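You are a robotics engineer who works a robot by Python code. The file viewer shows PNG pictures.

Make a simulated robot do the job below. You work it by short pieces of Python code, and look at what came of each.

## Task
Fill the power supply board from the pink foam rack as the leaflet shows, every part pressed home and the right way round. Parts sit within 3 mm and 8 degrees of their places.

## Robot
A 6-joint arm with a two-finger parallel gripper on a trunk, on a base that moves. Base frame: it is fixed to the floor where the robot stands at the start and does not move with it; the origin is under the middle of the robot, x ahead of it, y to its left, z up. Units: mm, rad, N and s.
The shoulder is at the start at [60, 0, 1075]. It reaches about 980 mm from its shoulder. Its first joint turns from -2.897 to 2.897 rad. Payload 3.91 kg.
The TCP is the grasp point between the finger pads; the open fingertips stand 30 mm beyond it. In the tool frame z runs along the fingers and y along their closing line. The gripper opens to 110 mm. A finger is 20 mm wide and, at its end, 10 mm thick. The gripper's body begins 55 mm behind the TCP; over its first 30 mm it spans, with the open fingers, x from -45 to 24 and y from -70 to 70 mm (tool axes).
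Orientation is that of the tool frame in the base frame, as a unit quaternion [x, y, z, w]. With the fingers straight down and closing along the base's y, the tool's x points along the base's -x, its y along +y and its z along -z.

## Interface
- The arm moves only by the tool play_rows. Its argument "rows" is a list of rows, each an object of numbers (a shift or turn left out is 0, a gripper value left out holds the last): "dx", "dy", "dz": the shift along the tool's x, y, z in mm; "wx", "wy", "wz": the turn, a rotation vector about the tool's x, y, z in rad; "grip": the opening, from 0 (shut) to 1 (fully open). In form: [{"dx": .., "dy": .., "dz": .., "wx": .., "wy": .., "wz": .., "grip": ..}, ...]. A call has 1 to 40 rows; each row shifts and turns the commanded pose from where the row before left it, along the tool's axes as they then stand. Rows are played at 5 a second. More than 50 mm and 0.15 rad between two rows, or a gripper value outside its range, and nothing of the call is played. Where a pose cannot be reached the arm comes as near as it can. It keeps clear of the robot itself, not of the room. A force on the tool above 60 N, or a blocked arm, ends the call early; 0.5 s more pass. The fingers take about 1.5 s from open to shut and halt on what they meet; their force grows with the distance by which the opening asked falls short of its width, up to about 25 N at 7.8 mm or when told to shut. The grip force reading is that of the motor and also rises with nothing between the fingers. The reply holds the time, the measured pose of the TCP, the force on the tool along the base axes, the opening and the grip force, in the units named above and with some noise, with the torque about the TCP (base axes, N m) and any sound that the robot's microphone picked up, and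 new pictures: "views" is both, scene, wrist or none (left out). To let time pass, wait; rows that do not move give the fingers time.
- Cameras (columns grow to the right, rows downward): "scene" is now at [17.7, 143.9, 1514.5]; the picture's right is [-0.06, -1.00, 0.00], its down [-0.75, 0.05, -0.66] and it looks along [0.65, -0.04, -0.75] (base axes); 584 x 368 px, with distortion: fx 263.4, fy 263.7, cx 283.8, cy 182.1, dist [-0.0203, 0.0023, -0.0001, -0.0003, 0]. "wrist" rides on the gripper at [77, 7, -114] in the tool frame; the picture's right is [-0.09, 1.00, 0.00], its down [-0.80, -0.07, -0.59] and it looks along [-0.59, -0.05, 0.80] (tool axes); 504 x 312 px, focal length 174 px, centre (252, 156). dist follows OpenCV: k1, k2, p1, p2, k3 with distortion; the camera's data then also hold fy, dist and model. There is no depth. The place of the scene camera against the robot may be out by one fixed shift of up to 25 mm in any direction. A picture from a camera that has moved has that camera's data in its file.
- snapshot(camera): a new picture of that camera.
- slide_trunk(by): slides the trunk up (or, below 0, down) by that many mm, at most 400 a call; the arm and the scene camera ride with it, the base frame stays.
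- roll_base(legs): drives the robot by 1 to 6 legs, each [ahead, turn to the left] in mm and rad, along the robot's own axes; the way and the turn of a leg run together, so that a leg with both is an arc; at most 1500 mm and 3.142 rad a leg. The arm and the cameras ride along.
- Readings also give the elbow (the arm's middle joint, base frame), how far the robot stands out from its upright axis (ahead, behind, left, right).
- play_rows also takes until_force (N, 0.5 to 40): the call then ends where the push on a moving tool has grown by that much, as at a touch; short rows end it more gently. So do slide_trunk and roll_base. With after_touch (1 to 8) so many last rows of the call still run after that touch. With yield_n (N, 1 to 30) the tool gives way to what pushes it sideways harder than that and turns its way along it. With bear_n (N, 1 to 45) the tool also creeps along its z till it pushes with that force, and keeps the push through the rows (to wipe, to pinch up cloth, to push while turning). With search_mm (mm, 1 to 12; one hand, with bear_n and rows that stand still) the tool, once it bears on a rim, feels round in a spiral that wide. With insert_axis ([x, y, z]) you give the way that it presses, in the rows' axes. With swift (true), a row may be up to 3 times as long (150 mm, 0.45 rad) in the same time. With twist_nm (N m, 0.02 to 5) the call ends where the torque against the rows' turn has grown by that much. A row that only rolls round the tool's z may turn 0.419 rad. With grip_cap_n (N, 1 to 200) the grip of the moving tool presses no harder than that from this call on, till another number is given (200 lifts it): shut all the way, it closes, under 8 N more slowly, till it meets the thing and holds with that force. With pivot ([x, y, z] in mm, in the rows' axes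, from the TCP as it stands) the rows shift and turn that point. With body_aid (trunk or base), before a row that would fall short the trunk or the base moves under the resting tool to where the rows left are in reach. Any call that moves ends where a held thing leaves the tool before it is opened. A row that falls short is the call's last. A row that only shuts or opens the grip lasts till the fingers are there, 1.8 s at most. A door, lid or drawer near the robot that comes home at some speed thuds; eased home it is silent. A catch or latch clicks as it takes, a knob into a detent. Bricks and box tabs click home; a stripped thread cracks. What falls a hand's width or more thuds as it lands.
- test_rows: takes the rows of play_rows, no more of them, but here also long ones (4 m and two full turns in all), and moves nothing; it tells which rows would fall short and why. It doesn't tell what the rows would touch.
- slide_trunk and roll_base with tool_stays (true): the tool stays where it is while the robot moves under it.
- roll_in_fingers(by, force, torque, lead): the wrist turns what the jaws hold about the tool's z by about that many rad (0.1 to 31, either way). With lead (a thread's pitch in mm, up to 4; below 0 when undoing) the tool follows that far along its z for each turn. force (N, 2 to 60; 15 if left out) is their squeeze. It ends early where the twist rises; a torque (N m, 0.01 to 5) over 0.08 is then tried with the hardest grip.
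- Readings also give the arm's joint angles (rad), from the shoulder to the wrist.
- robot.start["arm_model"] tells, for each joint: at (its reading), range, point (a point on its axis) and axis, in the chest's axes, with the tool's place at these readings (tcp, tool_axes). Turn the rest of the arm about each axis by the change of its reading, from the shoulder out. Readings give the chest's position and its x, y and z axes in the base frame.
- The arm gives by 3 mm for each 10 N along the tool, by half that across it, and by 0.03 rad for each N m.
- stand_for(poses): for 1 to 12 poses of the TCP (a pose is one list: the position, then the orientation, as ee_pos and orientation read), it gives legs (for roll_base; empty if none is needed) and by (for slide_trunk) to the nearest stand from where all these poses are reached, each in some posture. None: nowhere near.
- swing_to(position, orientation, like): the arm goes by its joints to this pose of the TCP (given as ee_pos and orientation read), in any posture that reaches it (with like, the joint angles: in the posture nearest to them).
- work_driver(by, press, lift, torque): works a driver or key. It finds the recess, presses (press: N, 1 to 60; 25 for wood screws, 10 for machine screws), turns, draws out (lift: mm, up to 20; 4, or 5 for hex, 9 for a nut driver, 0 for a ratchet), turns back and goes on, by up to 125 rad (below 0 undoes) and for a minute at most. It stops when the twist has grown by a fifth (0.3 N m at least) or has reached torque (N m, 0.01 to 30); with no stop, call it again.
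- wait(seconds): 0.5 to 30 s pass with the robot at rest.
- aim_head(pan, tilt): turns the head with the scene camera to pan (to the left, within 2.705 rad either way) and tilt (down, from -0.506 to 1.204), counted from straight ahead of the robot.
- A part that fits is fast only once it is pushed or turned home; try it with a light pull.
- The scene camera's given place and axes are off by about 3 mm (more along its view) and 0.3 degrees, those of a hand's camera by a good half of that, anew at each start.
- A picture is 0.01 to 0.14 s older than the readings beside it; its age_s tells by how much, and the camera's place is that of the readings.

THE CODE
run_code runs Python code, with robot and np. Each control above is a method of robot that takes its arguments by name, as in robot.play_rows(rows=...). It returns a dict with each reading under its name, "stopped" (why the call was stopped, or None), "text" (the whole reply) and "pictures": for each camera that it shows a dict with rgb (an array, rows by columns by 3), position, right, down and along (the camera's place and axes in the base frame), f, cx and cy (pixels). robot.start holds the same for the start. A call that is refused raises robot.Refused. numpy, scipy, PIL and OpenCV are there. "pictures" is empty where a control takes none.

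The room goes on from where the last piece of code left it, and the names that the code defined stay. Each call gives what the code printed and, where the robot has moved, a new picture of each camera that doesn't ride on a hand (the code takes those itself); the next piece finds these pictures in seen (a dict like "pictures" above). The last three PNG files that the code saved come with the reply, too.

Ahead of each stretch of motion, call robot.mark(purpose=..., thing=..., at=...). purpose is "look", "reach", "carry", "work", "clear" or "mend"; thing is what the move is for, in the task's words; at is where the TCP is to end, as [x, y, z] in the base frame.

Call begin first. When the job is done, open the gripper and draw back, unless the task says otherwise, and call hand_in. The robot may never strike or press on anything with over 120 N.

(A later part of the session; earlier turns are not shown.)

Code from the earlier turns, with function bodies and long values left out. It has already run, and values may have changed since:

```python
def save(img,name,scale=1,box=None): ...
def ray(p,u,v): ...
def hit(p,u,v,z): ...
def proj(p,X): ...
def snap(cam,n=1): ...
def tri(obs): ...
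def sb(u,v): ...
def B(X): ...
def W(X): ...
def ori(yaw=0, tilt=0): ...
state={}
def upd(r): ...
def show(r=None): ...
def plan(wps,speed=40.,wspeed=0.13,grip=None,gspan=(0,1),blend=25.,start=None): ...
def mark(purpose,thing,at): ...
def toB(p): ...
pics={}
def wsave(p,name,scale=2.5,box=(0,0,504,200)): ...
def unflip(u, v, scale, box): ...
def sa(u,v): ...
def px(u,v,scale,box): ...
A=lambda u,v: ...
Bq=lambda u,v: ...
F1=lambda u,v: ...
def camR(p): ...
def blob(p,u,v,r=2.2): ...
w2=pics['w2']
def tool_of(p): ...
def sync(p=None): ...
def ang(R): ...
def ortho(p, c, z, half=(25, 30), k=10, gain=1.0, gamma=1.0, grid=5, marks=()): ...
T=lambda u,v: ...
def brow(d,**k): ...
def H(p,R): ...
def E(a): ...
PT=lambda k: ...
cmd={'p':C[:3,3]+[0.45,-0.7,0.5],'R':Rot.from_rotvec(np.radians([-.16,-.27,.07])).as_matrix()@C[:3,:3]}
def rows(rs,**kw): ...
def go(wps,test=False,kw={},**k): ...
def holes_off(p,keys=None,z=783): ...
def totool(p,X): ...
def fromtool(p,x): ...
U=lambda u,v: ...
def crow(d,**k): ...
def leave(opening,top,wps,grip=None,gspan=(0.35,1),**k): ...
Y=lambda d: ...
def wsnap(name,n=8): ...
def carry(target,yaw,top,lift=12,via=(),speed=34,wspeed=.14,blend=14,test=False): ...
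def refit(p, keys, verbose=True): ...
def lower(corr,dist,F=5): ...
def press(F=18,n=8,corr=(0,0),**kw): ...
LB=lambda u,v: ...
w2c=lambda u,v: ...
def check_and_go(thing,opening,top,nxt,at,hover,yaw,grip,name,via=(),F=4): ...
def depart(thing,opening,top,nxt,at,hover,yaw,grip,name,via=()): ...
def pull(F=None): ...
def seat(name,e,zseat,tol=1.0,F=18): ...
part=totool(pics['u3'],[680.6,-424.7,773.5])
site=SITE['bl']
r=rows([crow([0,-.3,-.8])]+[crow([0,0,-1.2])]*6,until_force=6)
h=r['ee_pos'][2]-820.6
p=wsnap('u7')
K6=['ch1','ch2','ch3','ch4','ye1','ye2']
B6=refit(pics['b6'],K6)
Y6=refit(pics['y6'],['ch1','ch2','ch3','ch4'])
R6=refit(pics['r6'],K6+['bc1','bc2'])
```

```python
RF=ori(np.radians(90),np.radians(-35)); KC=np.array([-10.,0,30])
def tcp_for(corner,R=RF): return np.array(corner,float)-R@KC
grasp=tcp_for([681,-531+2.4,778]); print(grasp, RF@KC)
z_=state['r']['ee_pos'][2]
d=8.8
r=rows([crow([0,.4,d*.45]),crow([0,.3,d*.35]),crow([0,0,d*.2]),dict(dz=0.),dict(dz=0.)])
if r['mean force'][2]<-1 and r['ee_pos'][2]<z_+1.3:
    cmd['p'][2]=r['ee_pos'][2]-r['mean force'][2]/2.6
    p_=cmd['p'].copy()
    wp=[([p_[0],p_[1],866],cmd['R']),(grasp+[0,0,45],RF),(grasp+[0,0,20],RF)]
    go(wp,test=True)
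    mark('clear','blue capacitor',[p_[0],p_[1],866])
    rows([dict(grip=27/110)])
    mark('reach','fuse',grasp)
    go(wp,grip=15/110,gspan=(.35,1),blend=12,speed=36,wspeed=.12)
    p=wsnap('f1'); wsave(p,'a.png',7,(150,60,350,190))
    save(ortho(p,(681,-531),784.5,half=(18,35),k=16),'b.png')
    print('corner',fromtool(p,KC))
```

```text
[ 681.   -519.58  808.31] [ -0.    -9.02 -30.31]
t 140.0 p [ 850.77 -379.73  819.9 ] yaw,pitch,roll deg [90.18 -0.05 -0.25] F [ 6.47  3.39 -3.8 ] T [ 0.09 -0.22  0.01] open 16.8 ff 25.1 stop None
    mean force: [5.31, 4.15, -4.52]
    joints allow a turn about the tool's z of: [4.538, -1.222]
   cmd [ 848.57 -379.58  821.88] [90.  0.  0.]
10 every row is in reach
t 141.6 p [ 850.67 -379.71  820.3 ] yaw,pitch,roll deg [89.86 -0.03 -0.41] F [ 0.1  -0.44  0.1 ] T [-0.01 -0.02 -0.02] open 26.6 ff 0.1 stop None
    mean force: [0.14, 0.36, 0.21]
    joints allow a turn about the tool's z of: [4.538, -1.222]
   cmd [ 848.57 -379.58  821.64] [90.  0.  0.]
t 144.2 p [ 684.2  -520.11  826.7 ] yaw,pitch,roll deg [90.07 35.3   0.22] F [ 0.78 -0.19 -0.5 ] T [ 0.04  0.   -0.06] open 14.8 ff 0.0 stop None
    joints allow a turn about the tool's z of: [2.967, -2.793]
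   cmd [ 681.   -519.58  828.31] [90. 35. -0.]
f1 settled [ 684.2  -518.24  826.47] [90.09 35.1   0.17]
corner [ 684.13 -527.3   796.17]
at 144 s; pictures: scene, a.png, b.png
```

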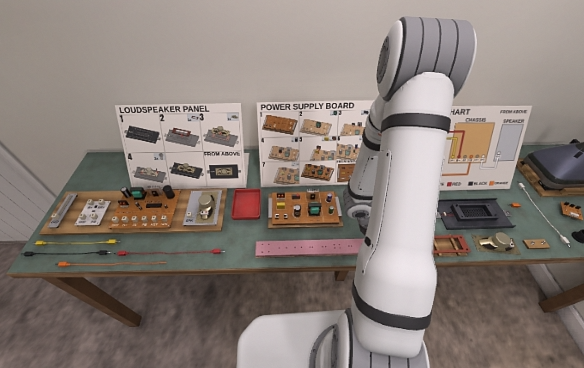

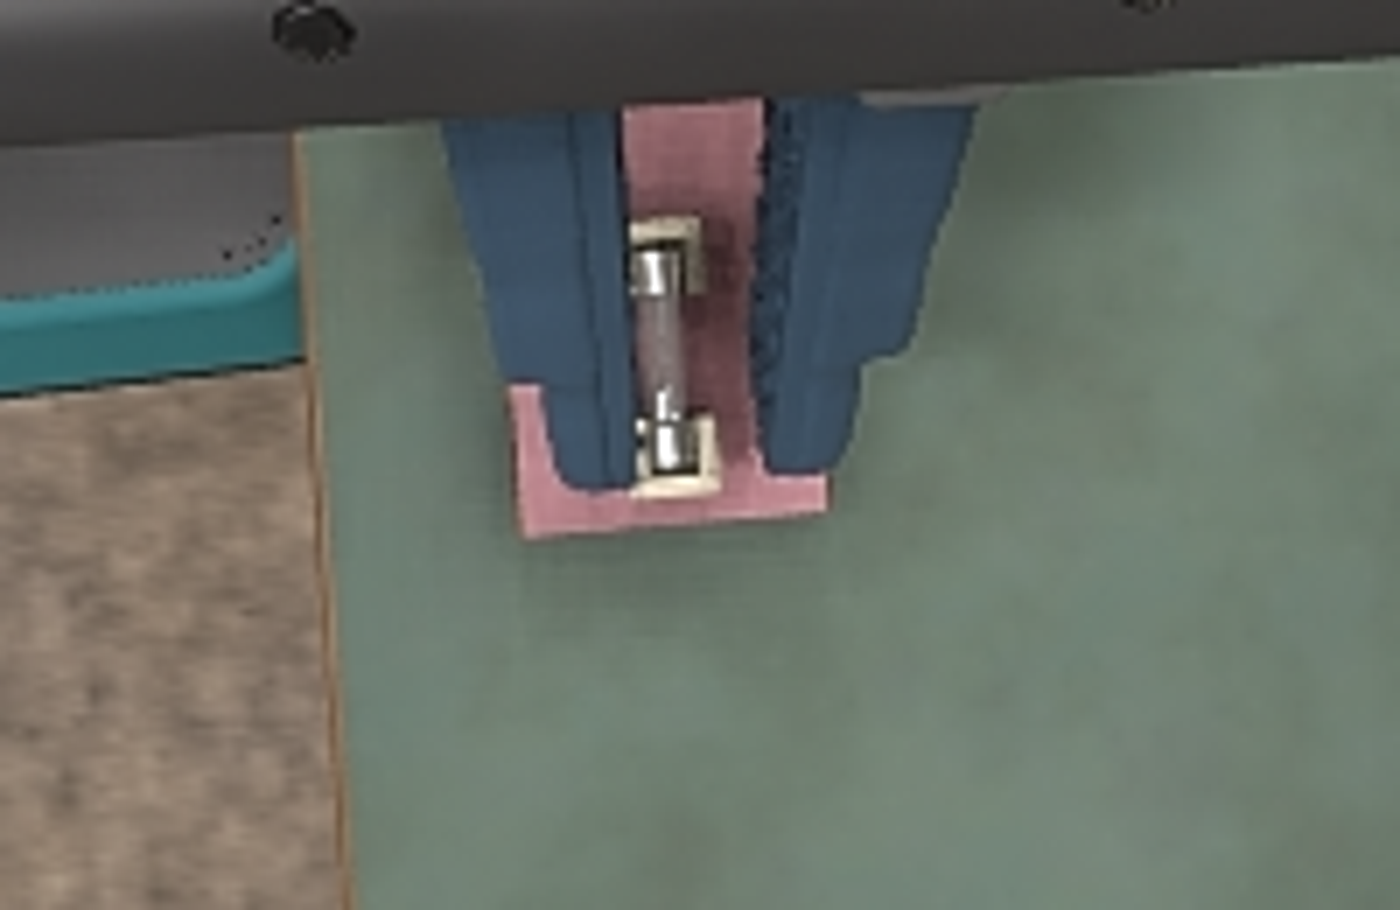

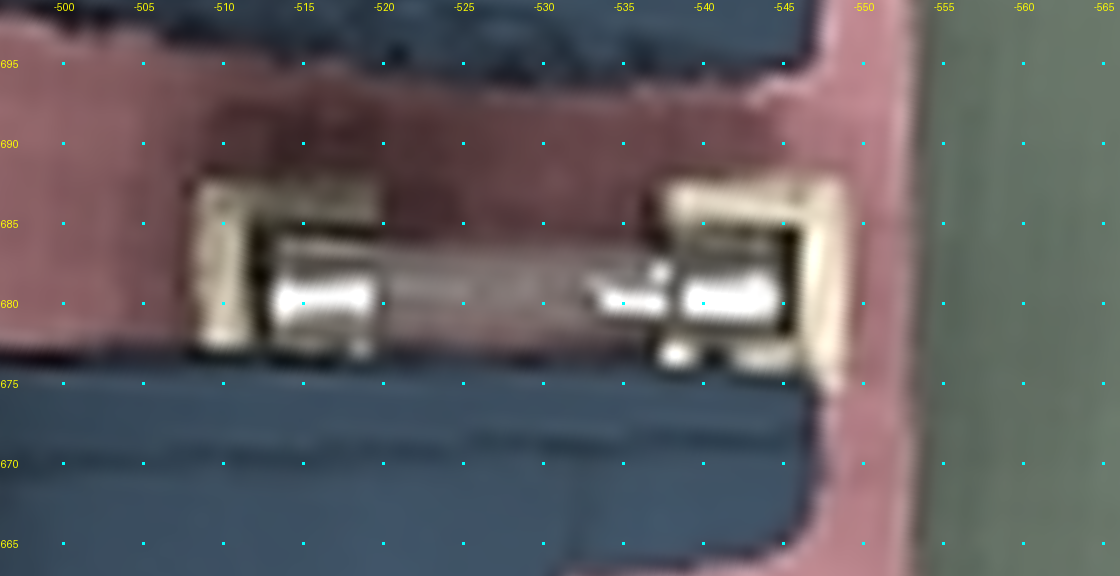

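```python
rs=[crow([-1.3,.4,-2]),crow([-1.3,.4,-3]),crow([0,0,-3.5]),crow([0,0,-3]),crow([0,0,-2.5]),crow([0,0,-2]),crow([0,0,-1.5]),crow([0,0,-.7])]
r=rows(rs,until_force=4)
p=wsnap('f2'); wsave(p,'a.png',7,(150,60,350,190))
save(ortho(p,(681,-531),784.5,half=(18,35),k=16,gamma=.7),'b.png')
print('corner',fromtool(p,KC))
```

```text
t 146.2 p [ 681.04 -519.14  809.5 ] yaw,pitch,roll deg [90.17 35.03  0.3 ] F [0.22 0.05 0.4 ] T [-0.01 -0.02  0.05] open 14.8 ff 0.0 stop None
    joints allow a turn about the tool's z of: [2.967, -2.967]
   cmd [ 678.4  -518.78  810.11] [90. 35. -0.]
f2 settled [ 681.38 -517.86  809.56] [90.1  35.05  0.18]
corner [ 681.3  -526.9   779.26]
at 146 s; pictures: scene, a.png, b.png
```

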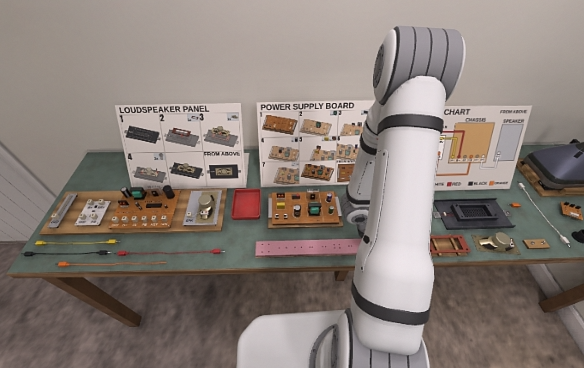

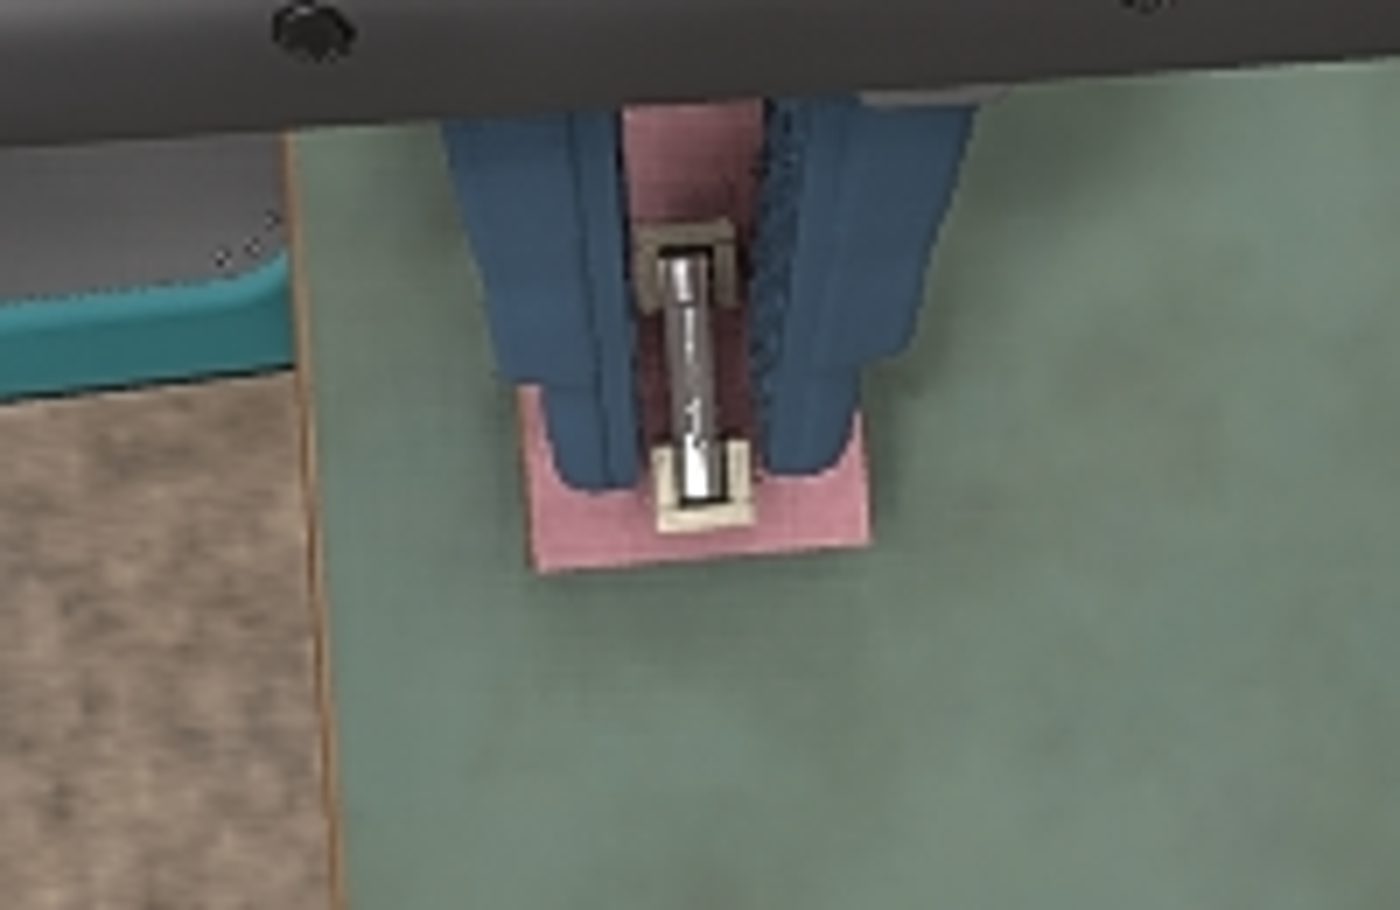

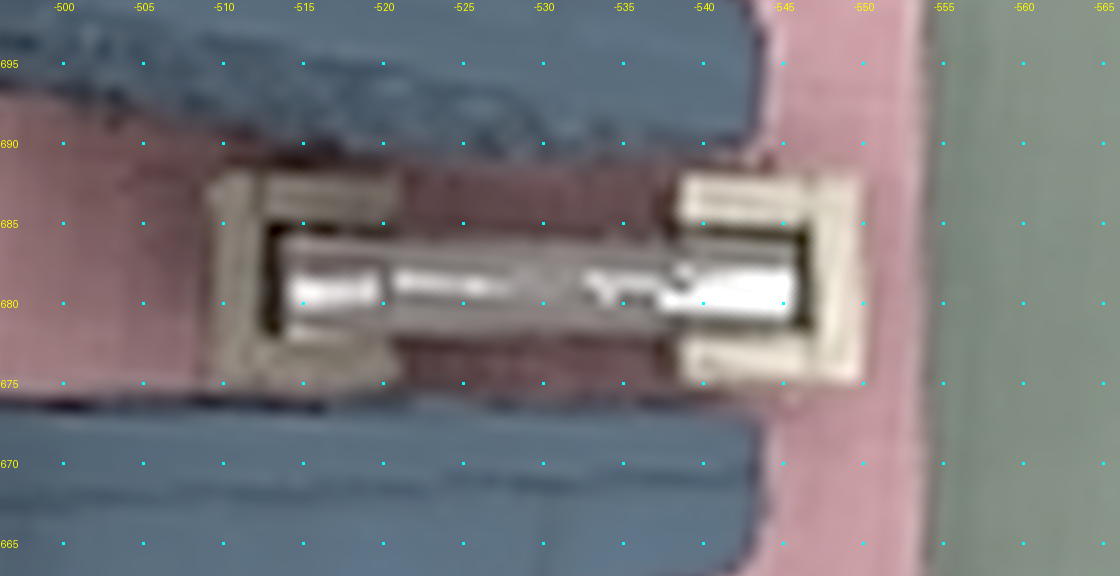

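```python
r=rows([crow([0,-.3,-1.3]),dict(grip=0.0)],grip_cap_n=20)
p=wsnap('f3'); wsave(p,'a.png',7,(150,60,350,190))
save(ortho(p,(681,-531),784.5,half=(18,35),k=16,gamma=.7),'b.png')
print('corner',fromtool(p,KC))
```

```text
t 147.1 p [ 679.74 -518.11  808.3 ] yaw,pitch,roll deg [90.06 35.07 -0.07] F [ 1.95 -0.88  0.7 ] T [ 0.02 -0.08  0.03] open 5.3 ff 24.4 stop None
    joints allow a turn about the tool's z of: [2.967, -2.967]
   cmd [ 678.4  -519.08  808.81] [90. 35. -0.]
f3 settled [ 679.82 -518.44  809.08] [90.17 35.06  0.01]
corner [ 679.84 -527.49  778.78]
at 147 s; pictures: scene, a.png, b.png
```

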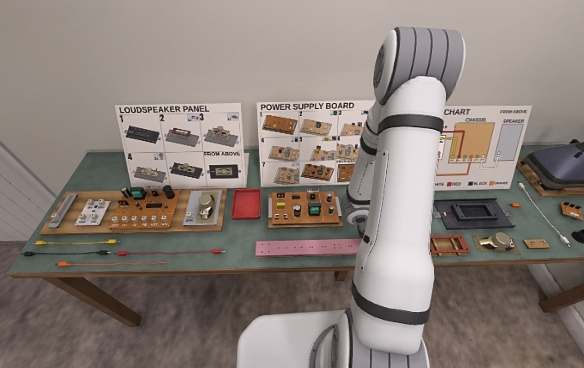

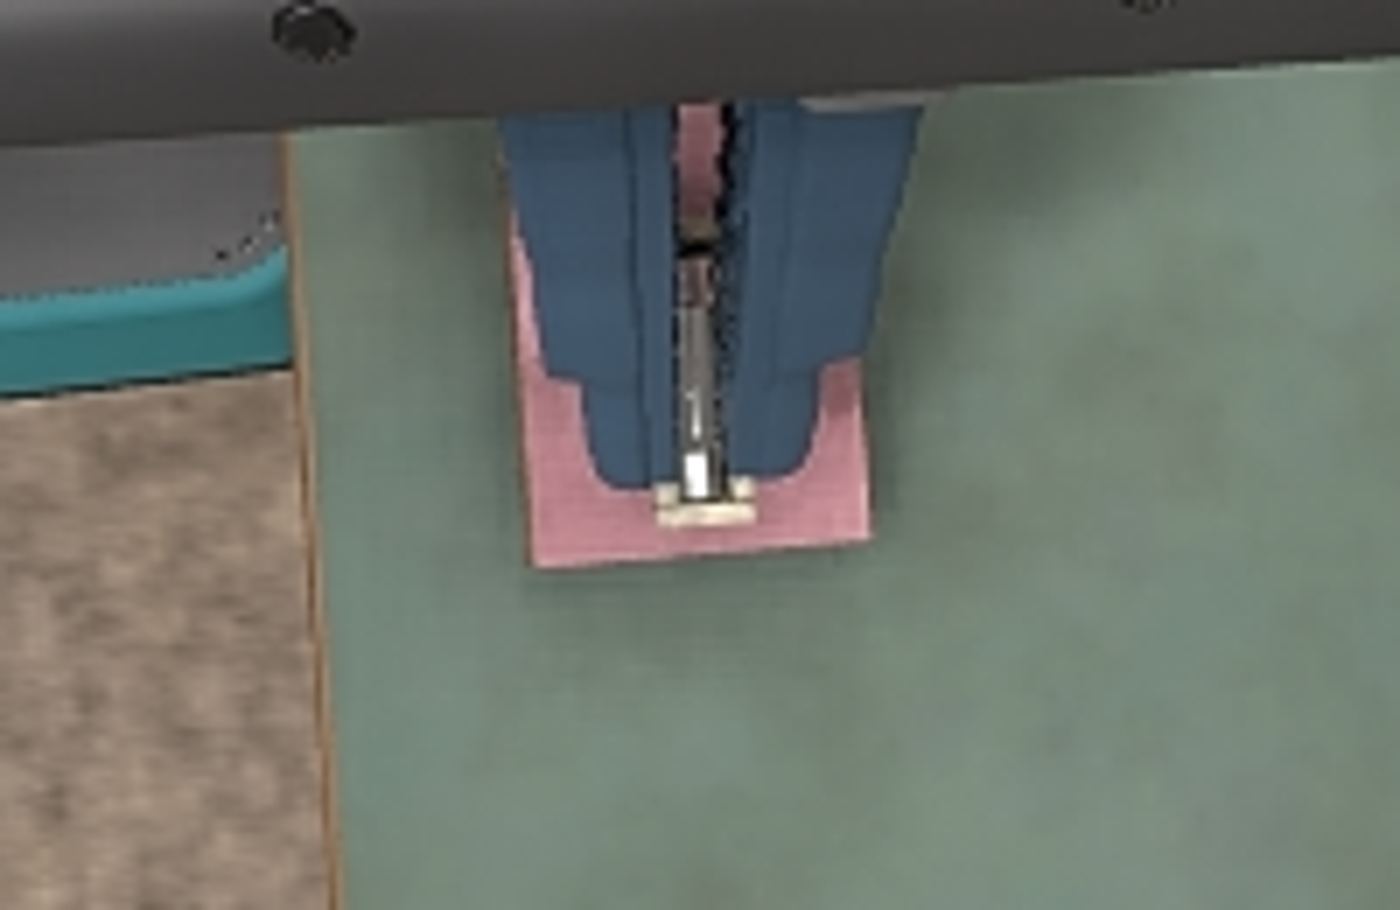

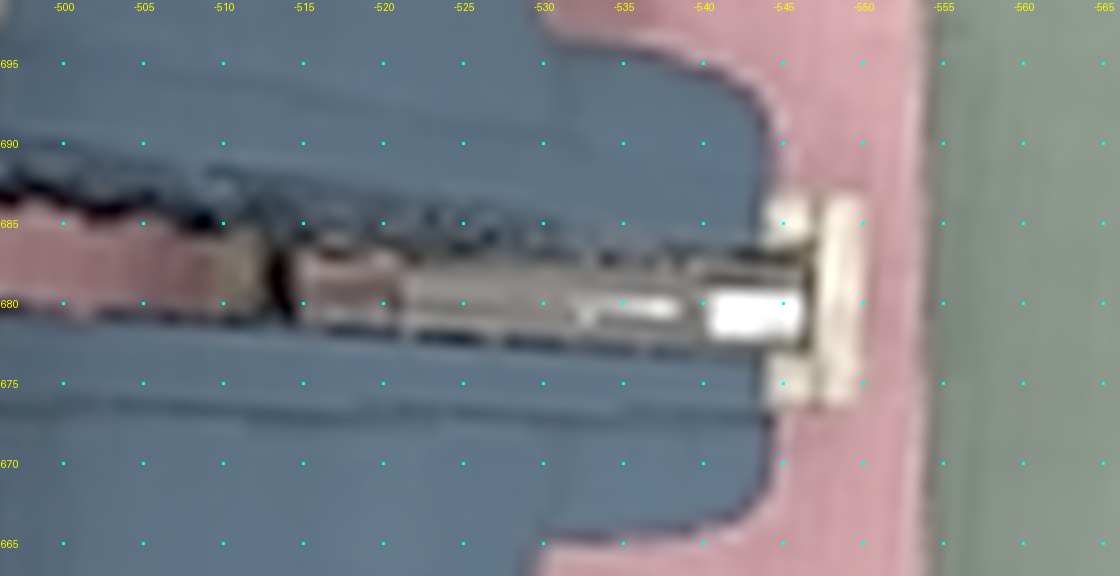

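```python
part=totool(pics['f3'],[680.0,-530.4,782]); print(part)
site=np.array([783.4,-213.6,791.5])
tg=site-RF@part; print(tg)
p_=cmd['p'].copy()
first=[crow([0,0,d]) for d in (2,3.5,5.5)]
top=852
rs=first+plan([([p_[0],p_[1],top],RF),([752,-240,top],RF),([tg[0],tg[1],top-4],RF),(tg+[0,0,15],RF)],start=(p_+[0,0,11],cmd['R']),speed=34,blend=14)
print(robot.test_rows(rows=rs)['text'])
mark('carry','fuse',tg)
rows(rs)
p=wsnap('f4'); wsave(p,'a.png',7,(150,60,350,190))
save(np.vstack([ortho(p,(783,-214),z,half=(15,35),k=16,gamma=.7) for z in (794,fromtool(p,part)[2]+2)]),'b.png')
print('fuse',fromtool(p,part))
```

```text
[-5.77 -0.16 29.04]
[ 783.24 -201.67  818.59]
every row is in reach
t 150.9 p [ 782.75 -203.86  834.5 ] yaw,pitch,roll deg [90.12 35.05  0.12] F [ 0.   -0.41 -0.2 ] T [-0.06  0.   -0.01] open 5.3 ff 24.4 stop None
    joints allow a turn about the tool's z of: [3.491, -2.443]
   cmd [ 783.24 -201.67  833.59] [90. 35. -0.]
f4 settled [ 782.9  -203.12  835.08] [90.08 35.07  0.05]
fuse [ 783.05 -215.09  808.  ]
at 151 s; pictures: scene, a.png, b.png
```

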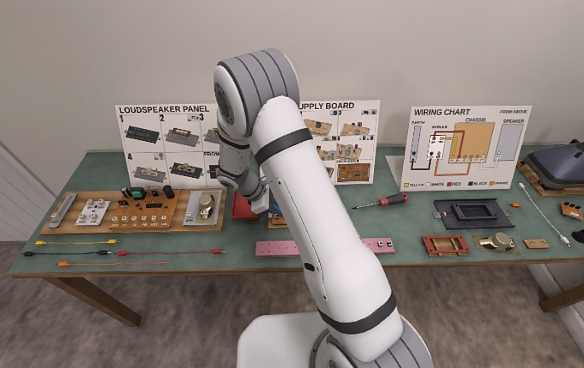

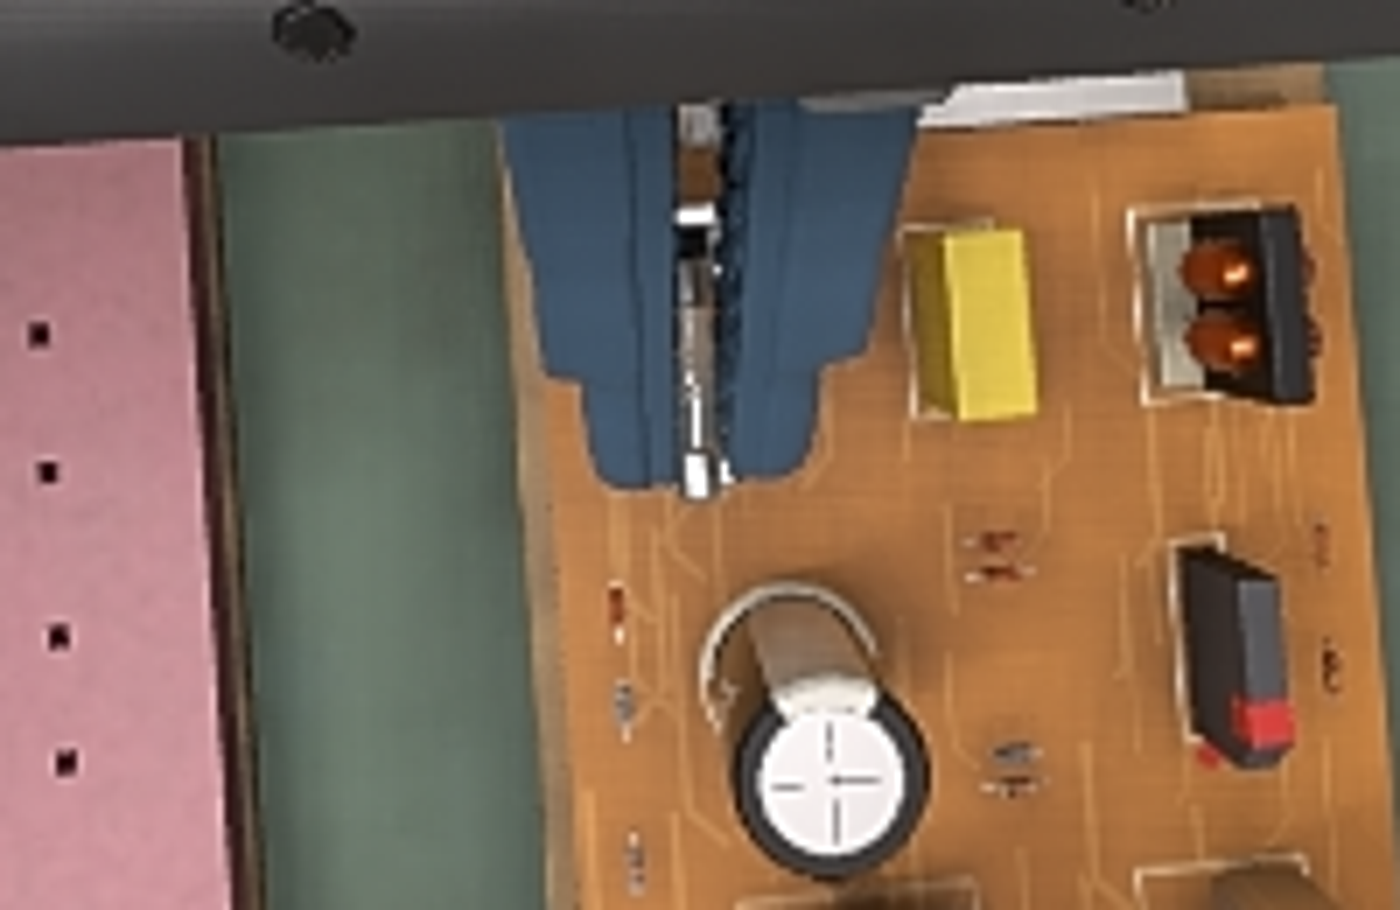

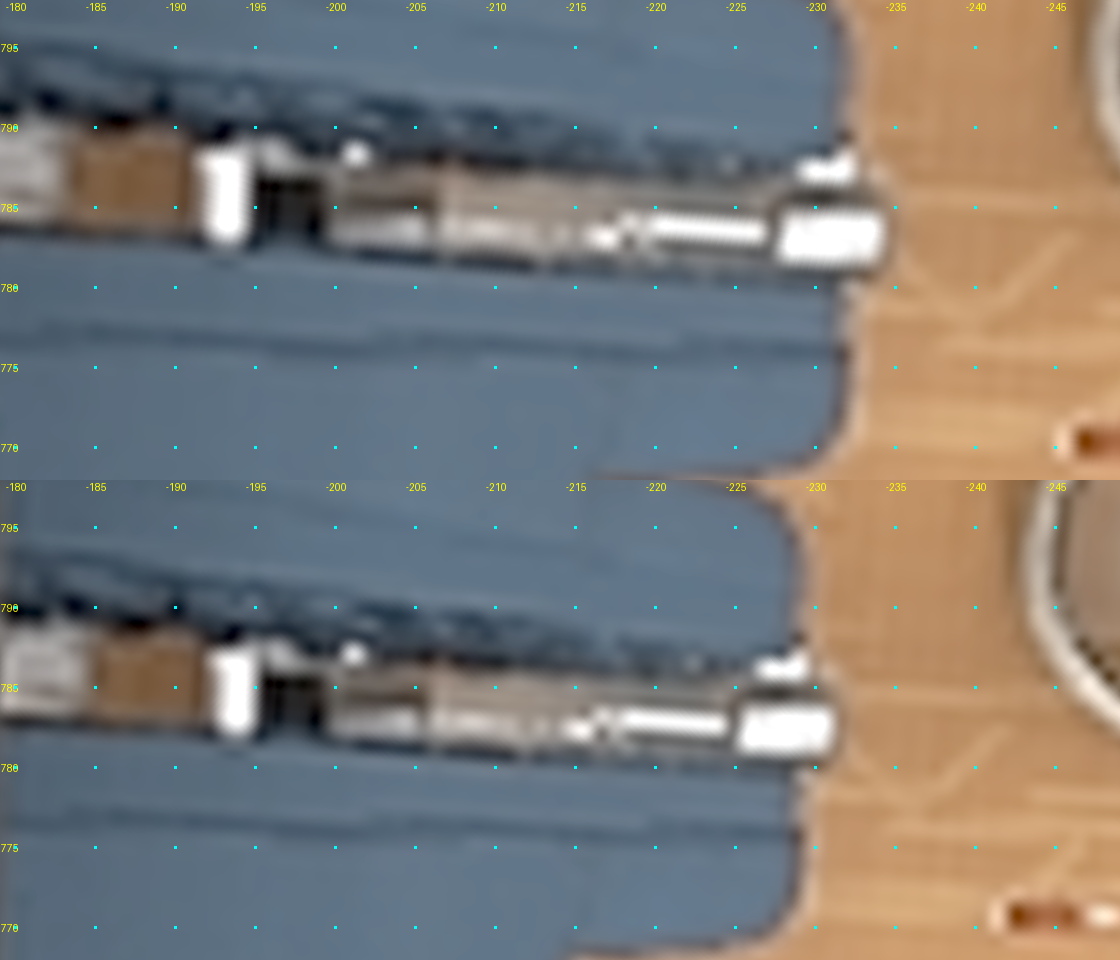

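```python
save(np.vstack([ortho(x,(812,-232),783,half=(26,45),k=13) for x in (w2,p)]),'b.png')
save(np.vstack([ortho(x,(775,-240),783,half=(18,45),k=13) for x in (B6,p)]),'a.png')
print(p['position'])
```

```text
[ 774.5  -199.67  971.94]
at 151 s; pictures: b.png, a.png
```

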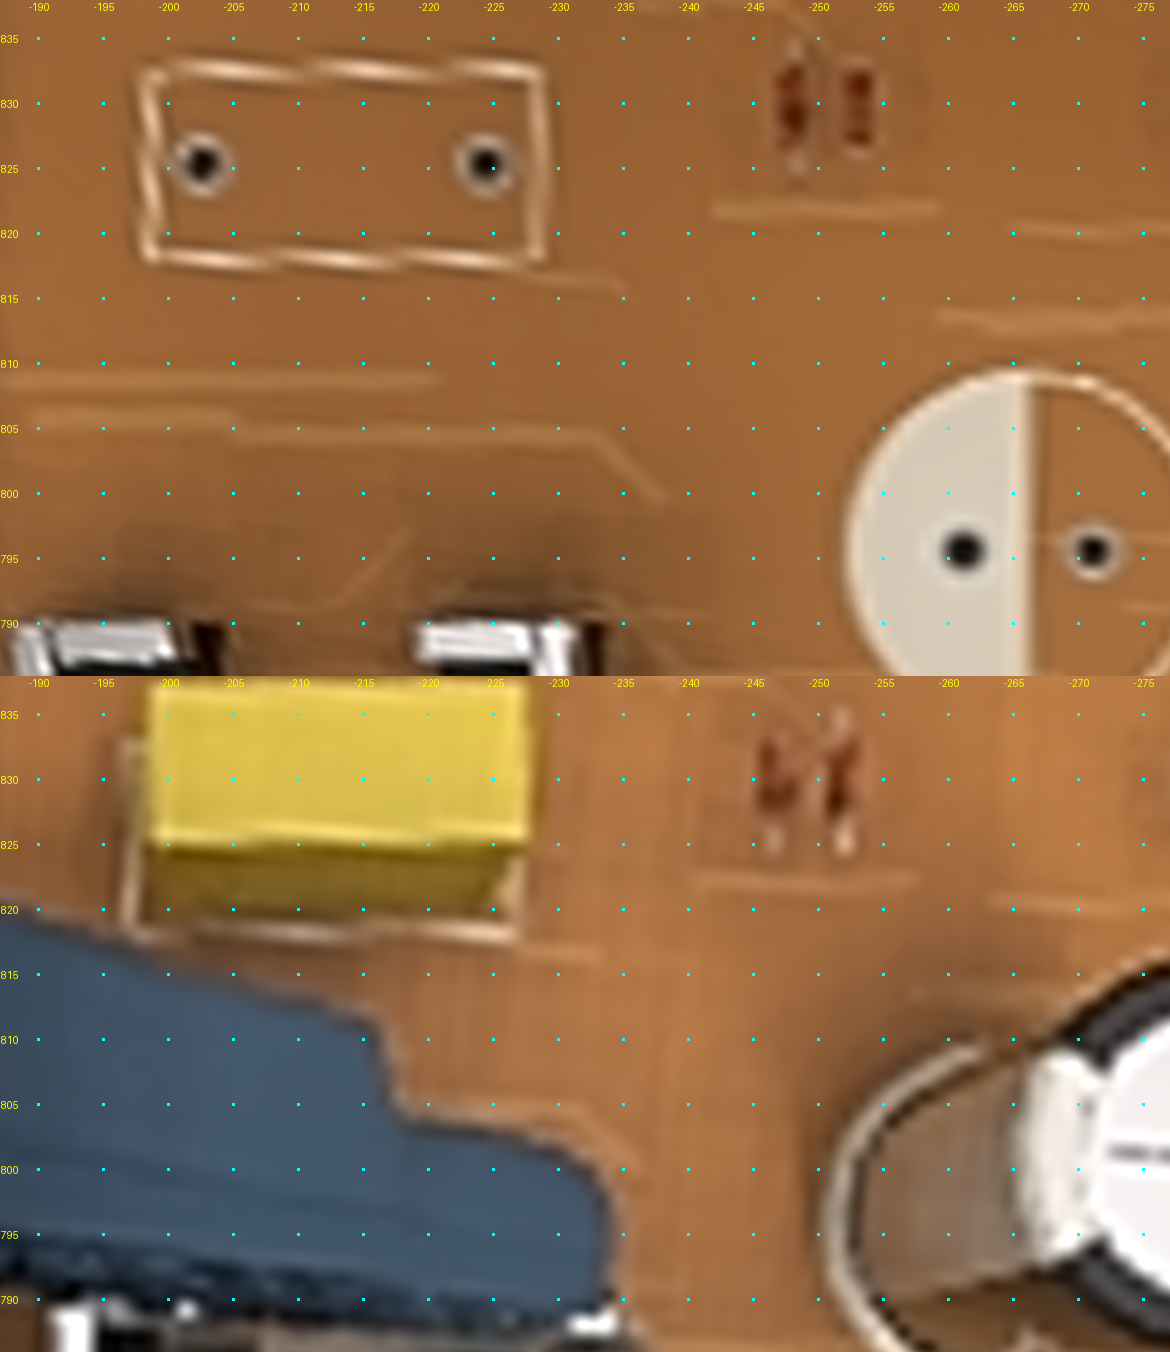

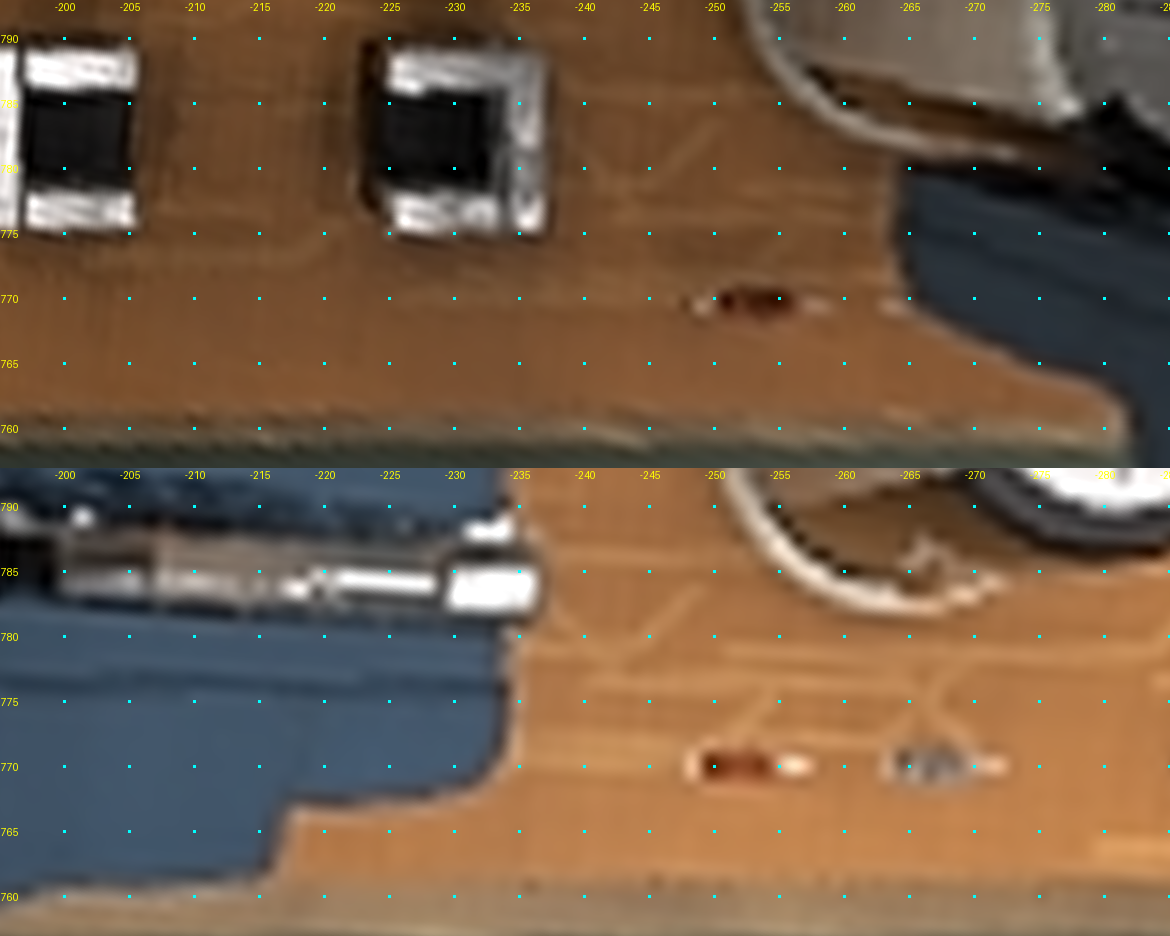

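```python
mark('work','fuse',tg)
r=rows([crow([.2,.9,-1.5]),crow([.2,1.0,-3]),crow([.1,.7,-2.5]),crow([0,0,-1.3]),crow([0,0,-.5])])
p=wsnap('f5'); wsave(p,'a.png',7,(150,60,350,190))
save(np.vstack([ortho(p,(783,-222),794,half=(12,45),k=13,gamma=.7),ortho(p,(812,-232),783,half=(26,45),k=13)]),'b.png')
print('fuse',fromtool(p,part))
```

```text
t 152.3 p [ 784.81 -198.7   824.6 ] yaw,pitch,roll deg [90.12 35.05  0.12] F [ 0.33 -1.21  0.5 ] T [-0.05  0.01  0.02] open 5.3 ff 24.3 stop None
    joints allow a turn about the tool's z of: [3.491, -2.443]
   cmd [ 783.74 -199.07  824.79] [90. 35. -0.]
f5 settled [ 784.89 -198.14  824.37] [90.17 35.06  0.11]
fuse [ 785.02 -210.1   797.29]
at 152 s; pictures: scene, a.png, b.png
```

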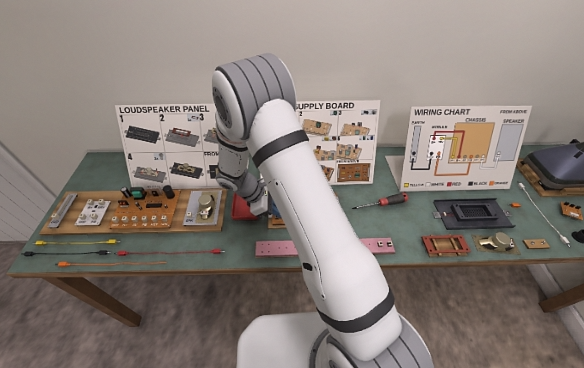

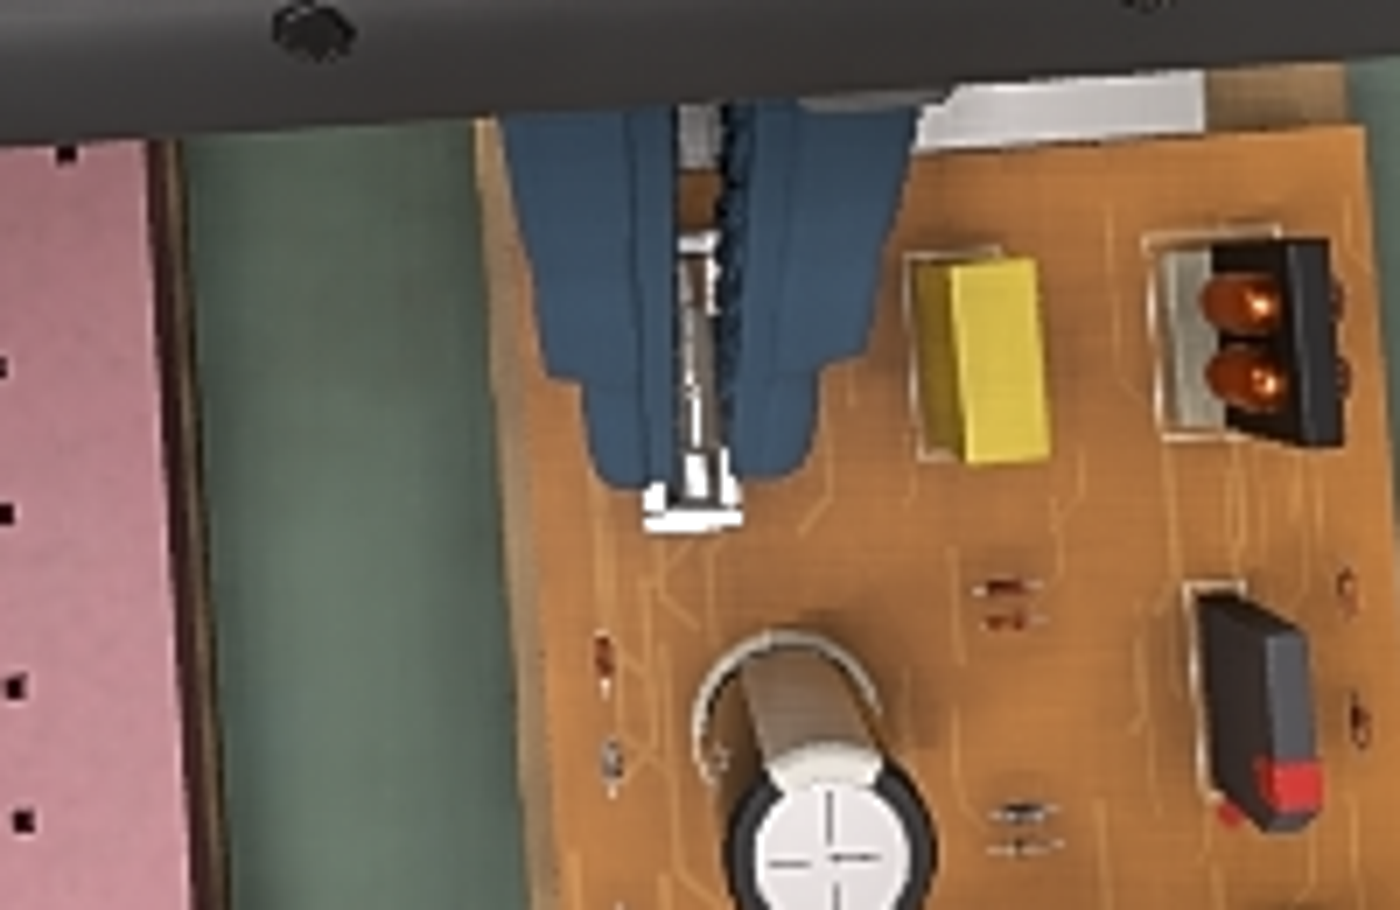

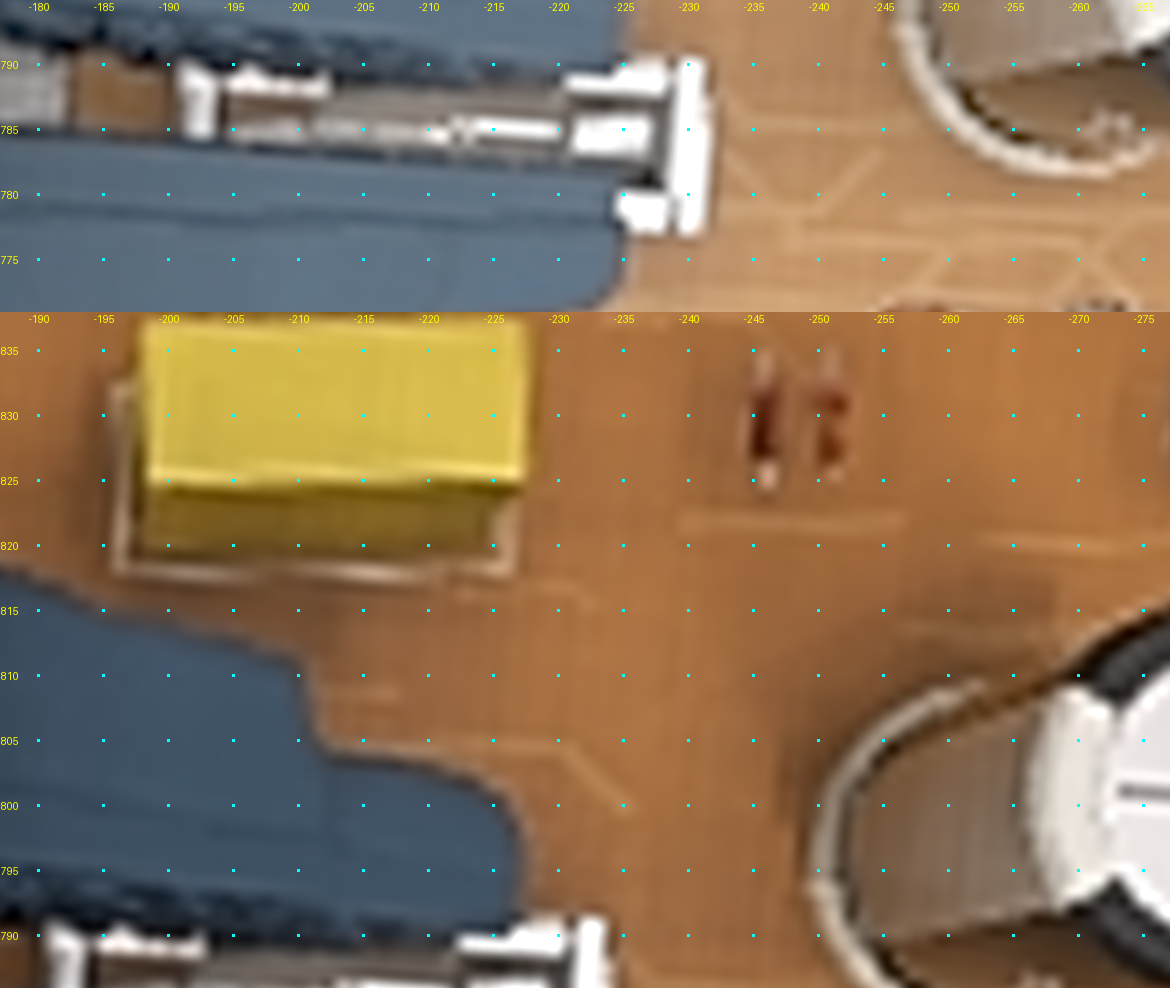

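```python
r=rows([crow([-1.1,-.7,0]),crow([0,0,-.8])]+[crow([0,0,-1.2])]*6,until_force=5)
if r['stopped']: cmd['p'][2]=r['ee_pos'][2]
print('height',r['ee_pos'][2]-(808.3+9.3))
p=wsnap('f6'); wsave(p,'a.png',7,(150,60,350,190))
save(ortho(p,(783,-214),794,half=(14,35),k=16,gamma=.8),'b.png')
print('fuse',fromtool(p,part))
```

```text
t 154.2 p [ 783.63 -199.75  820.8 ] yaw,pitch,roll deg [90.23 35.23  0.17] F [-0.89 -0.3   0.4 ] T [-0.02  0.    0.01] open 5.3 ff 23.9 stop stopped in row 7: the force on the tool changed by as much as was asked; the commanded pose now lies on the row's line, as far along as the tool got
    joints allow a turn about the tool's z of: [3.316, -2.443]
    stopped in row 7: the force on the tool changed by as much as was asked; the commanded pose now lies on the row's line, as far along as the tool got
   cmd [ 782.64 -199.77  816.79] [90. 35. -0.]
height 3.2000000000000455
f6 settled [ 785.36 -197.71  821.67] [90.25 35.12  0.16]
fuse [ 785.49 -209.69  794.6 ]
at 154 s; pictures: scene, a.png, b.png
```

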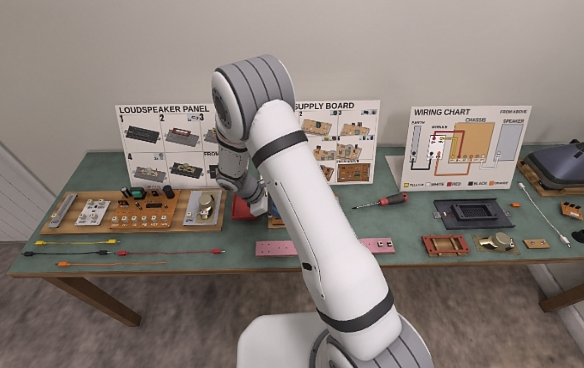

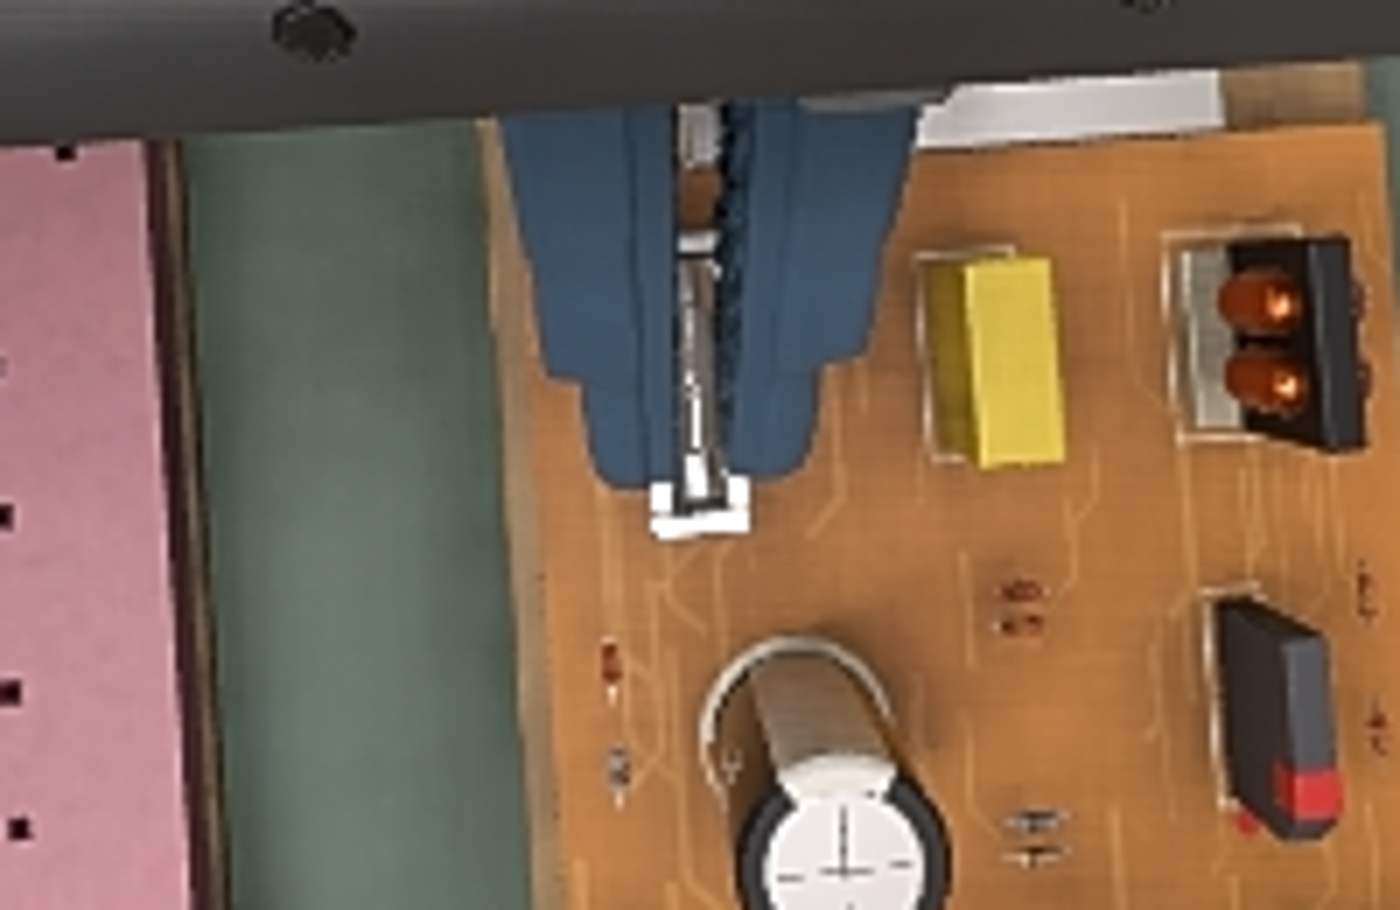

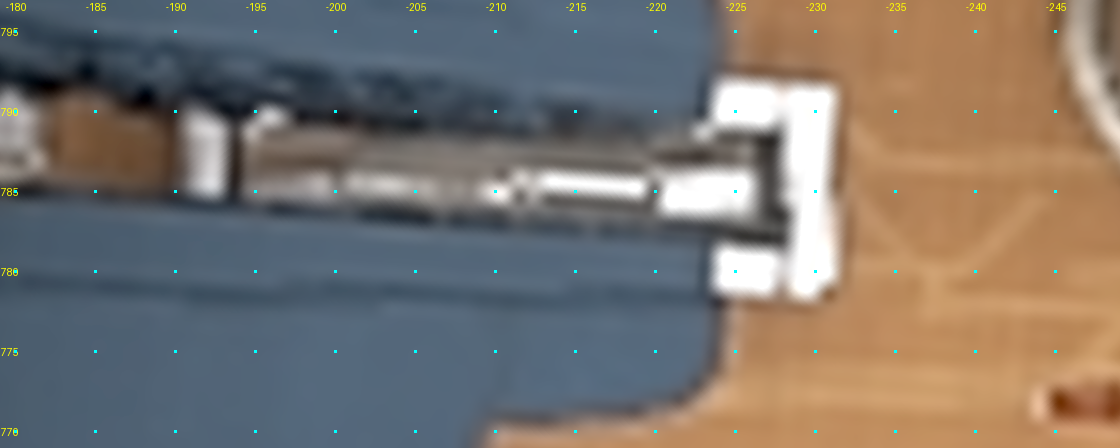

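```python
r=rows([crow([0,-.4,-1.5])]+[crow([0,0,-1.5])]*5+[dict(dz=0.)]*2,until_force=16)
if r['stopped']: cmd['p'][2]=r['ee_pos'][2]-r['contact_force'][2]/2.55
print('height',r['ee_pos'][2]-(808.3+9.3))
p=wsnap('f7'); wsave(p,'a.png',7,(150,60,350,190))
save(ortho(p,(783,-214),794,half=(14,35),k=16,gamma=.8),'b.png')
print('fuse',fromtool(p,part))
```

```text
t 155.9 p [ 784.52 -199.04  818.  ] yaw,pitch,roll deg [90.1  35.29  0.05] F [ 0.02 -1.65 12.  ] T [-0.17  0.03 -0.02] open 5.3 ff 24.2 stop None
    mean force: [-0.31, -1.97, 12.62]
    joints allow a turn about the tool's z of: [3.316, -2.443]
    heard: snap
   cmd [ 782.64 -200.17  811.8 ] [90. 35. -0.]
height 0.40000000000009095
f7 settled [ 783.65 -197.19  817.5 ] [90.05 35.41 -0.03]
fuse [ 783.83 -209.31  790.49]
at 156 s; pictures: scene, a.png, b.png
```

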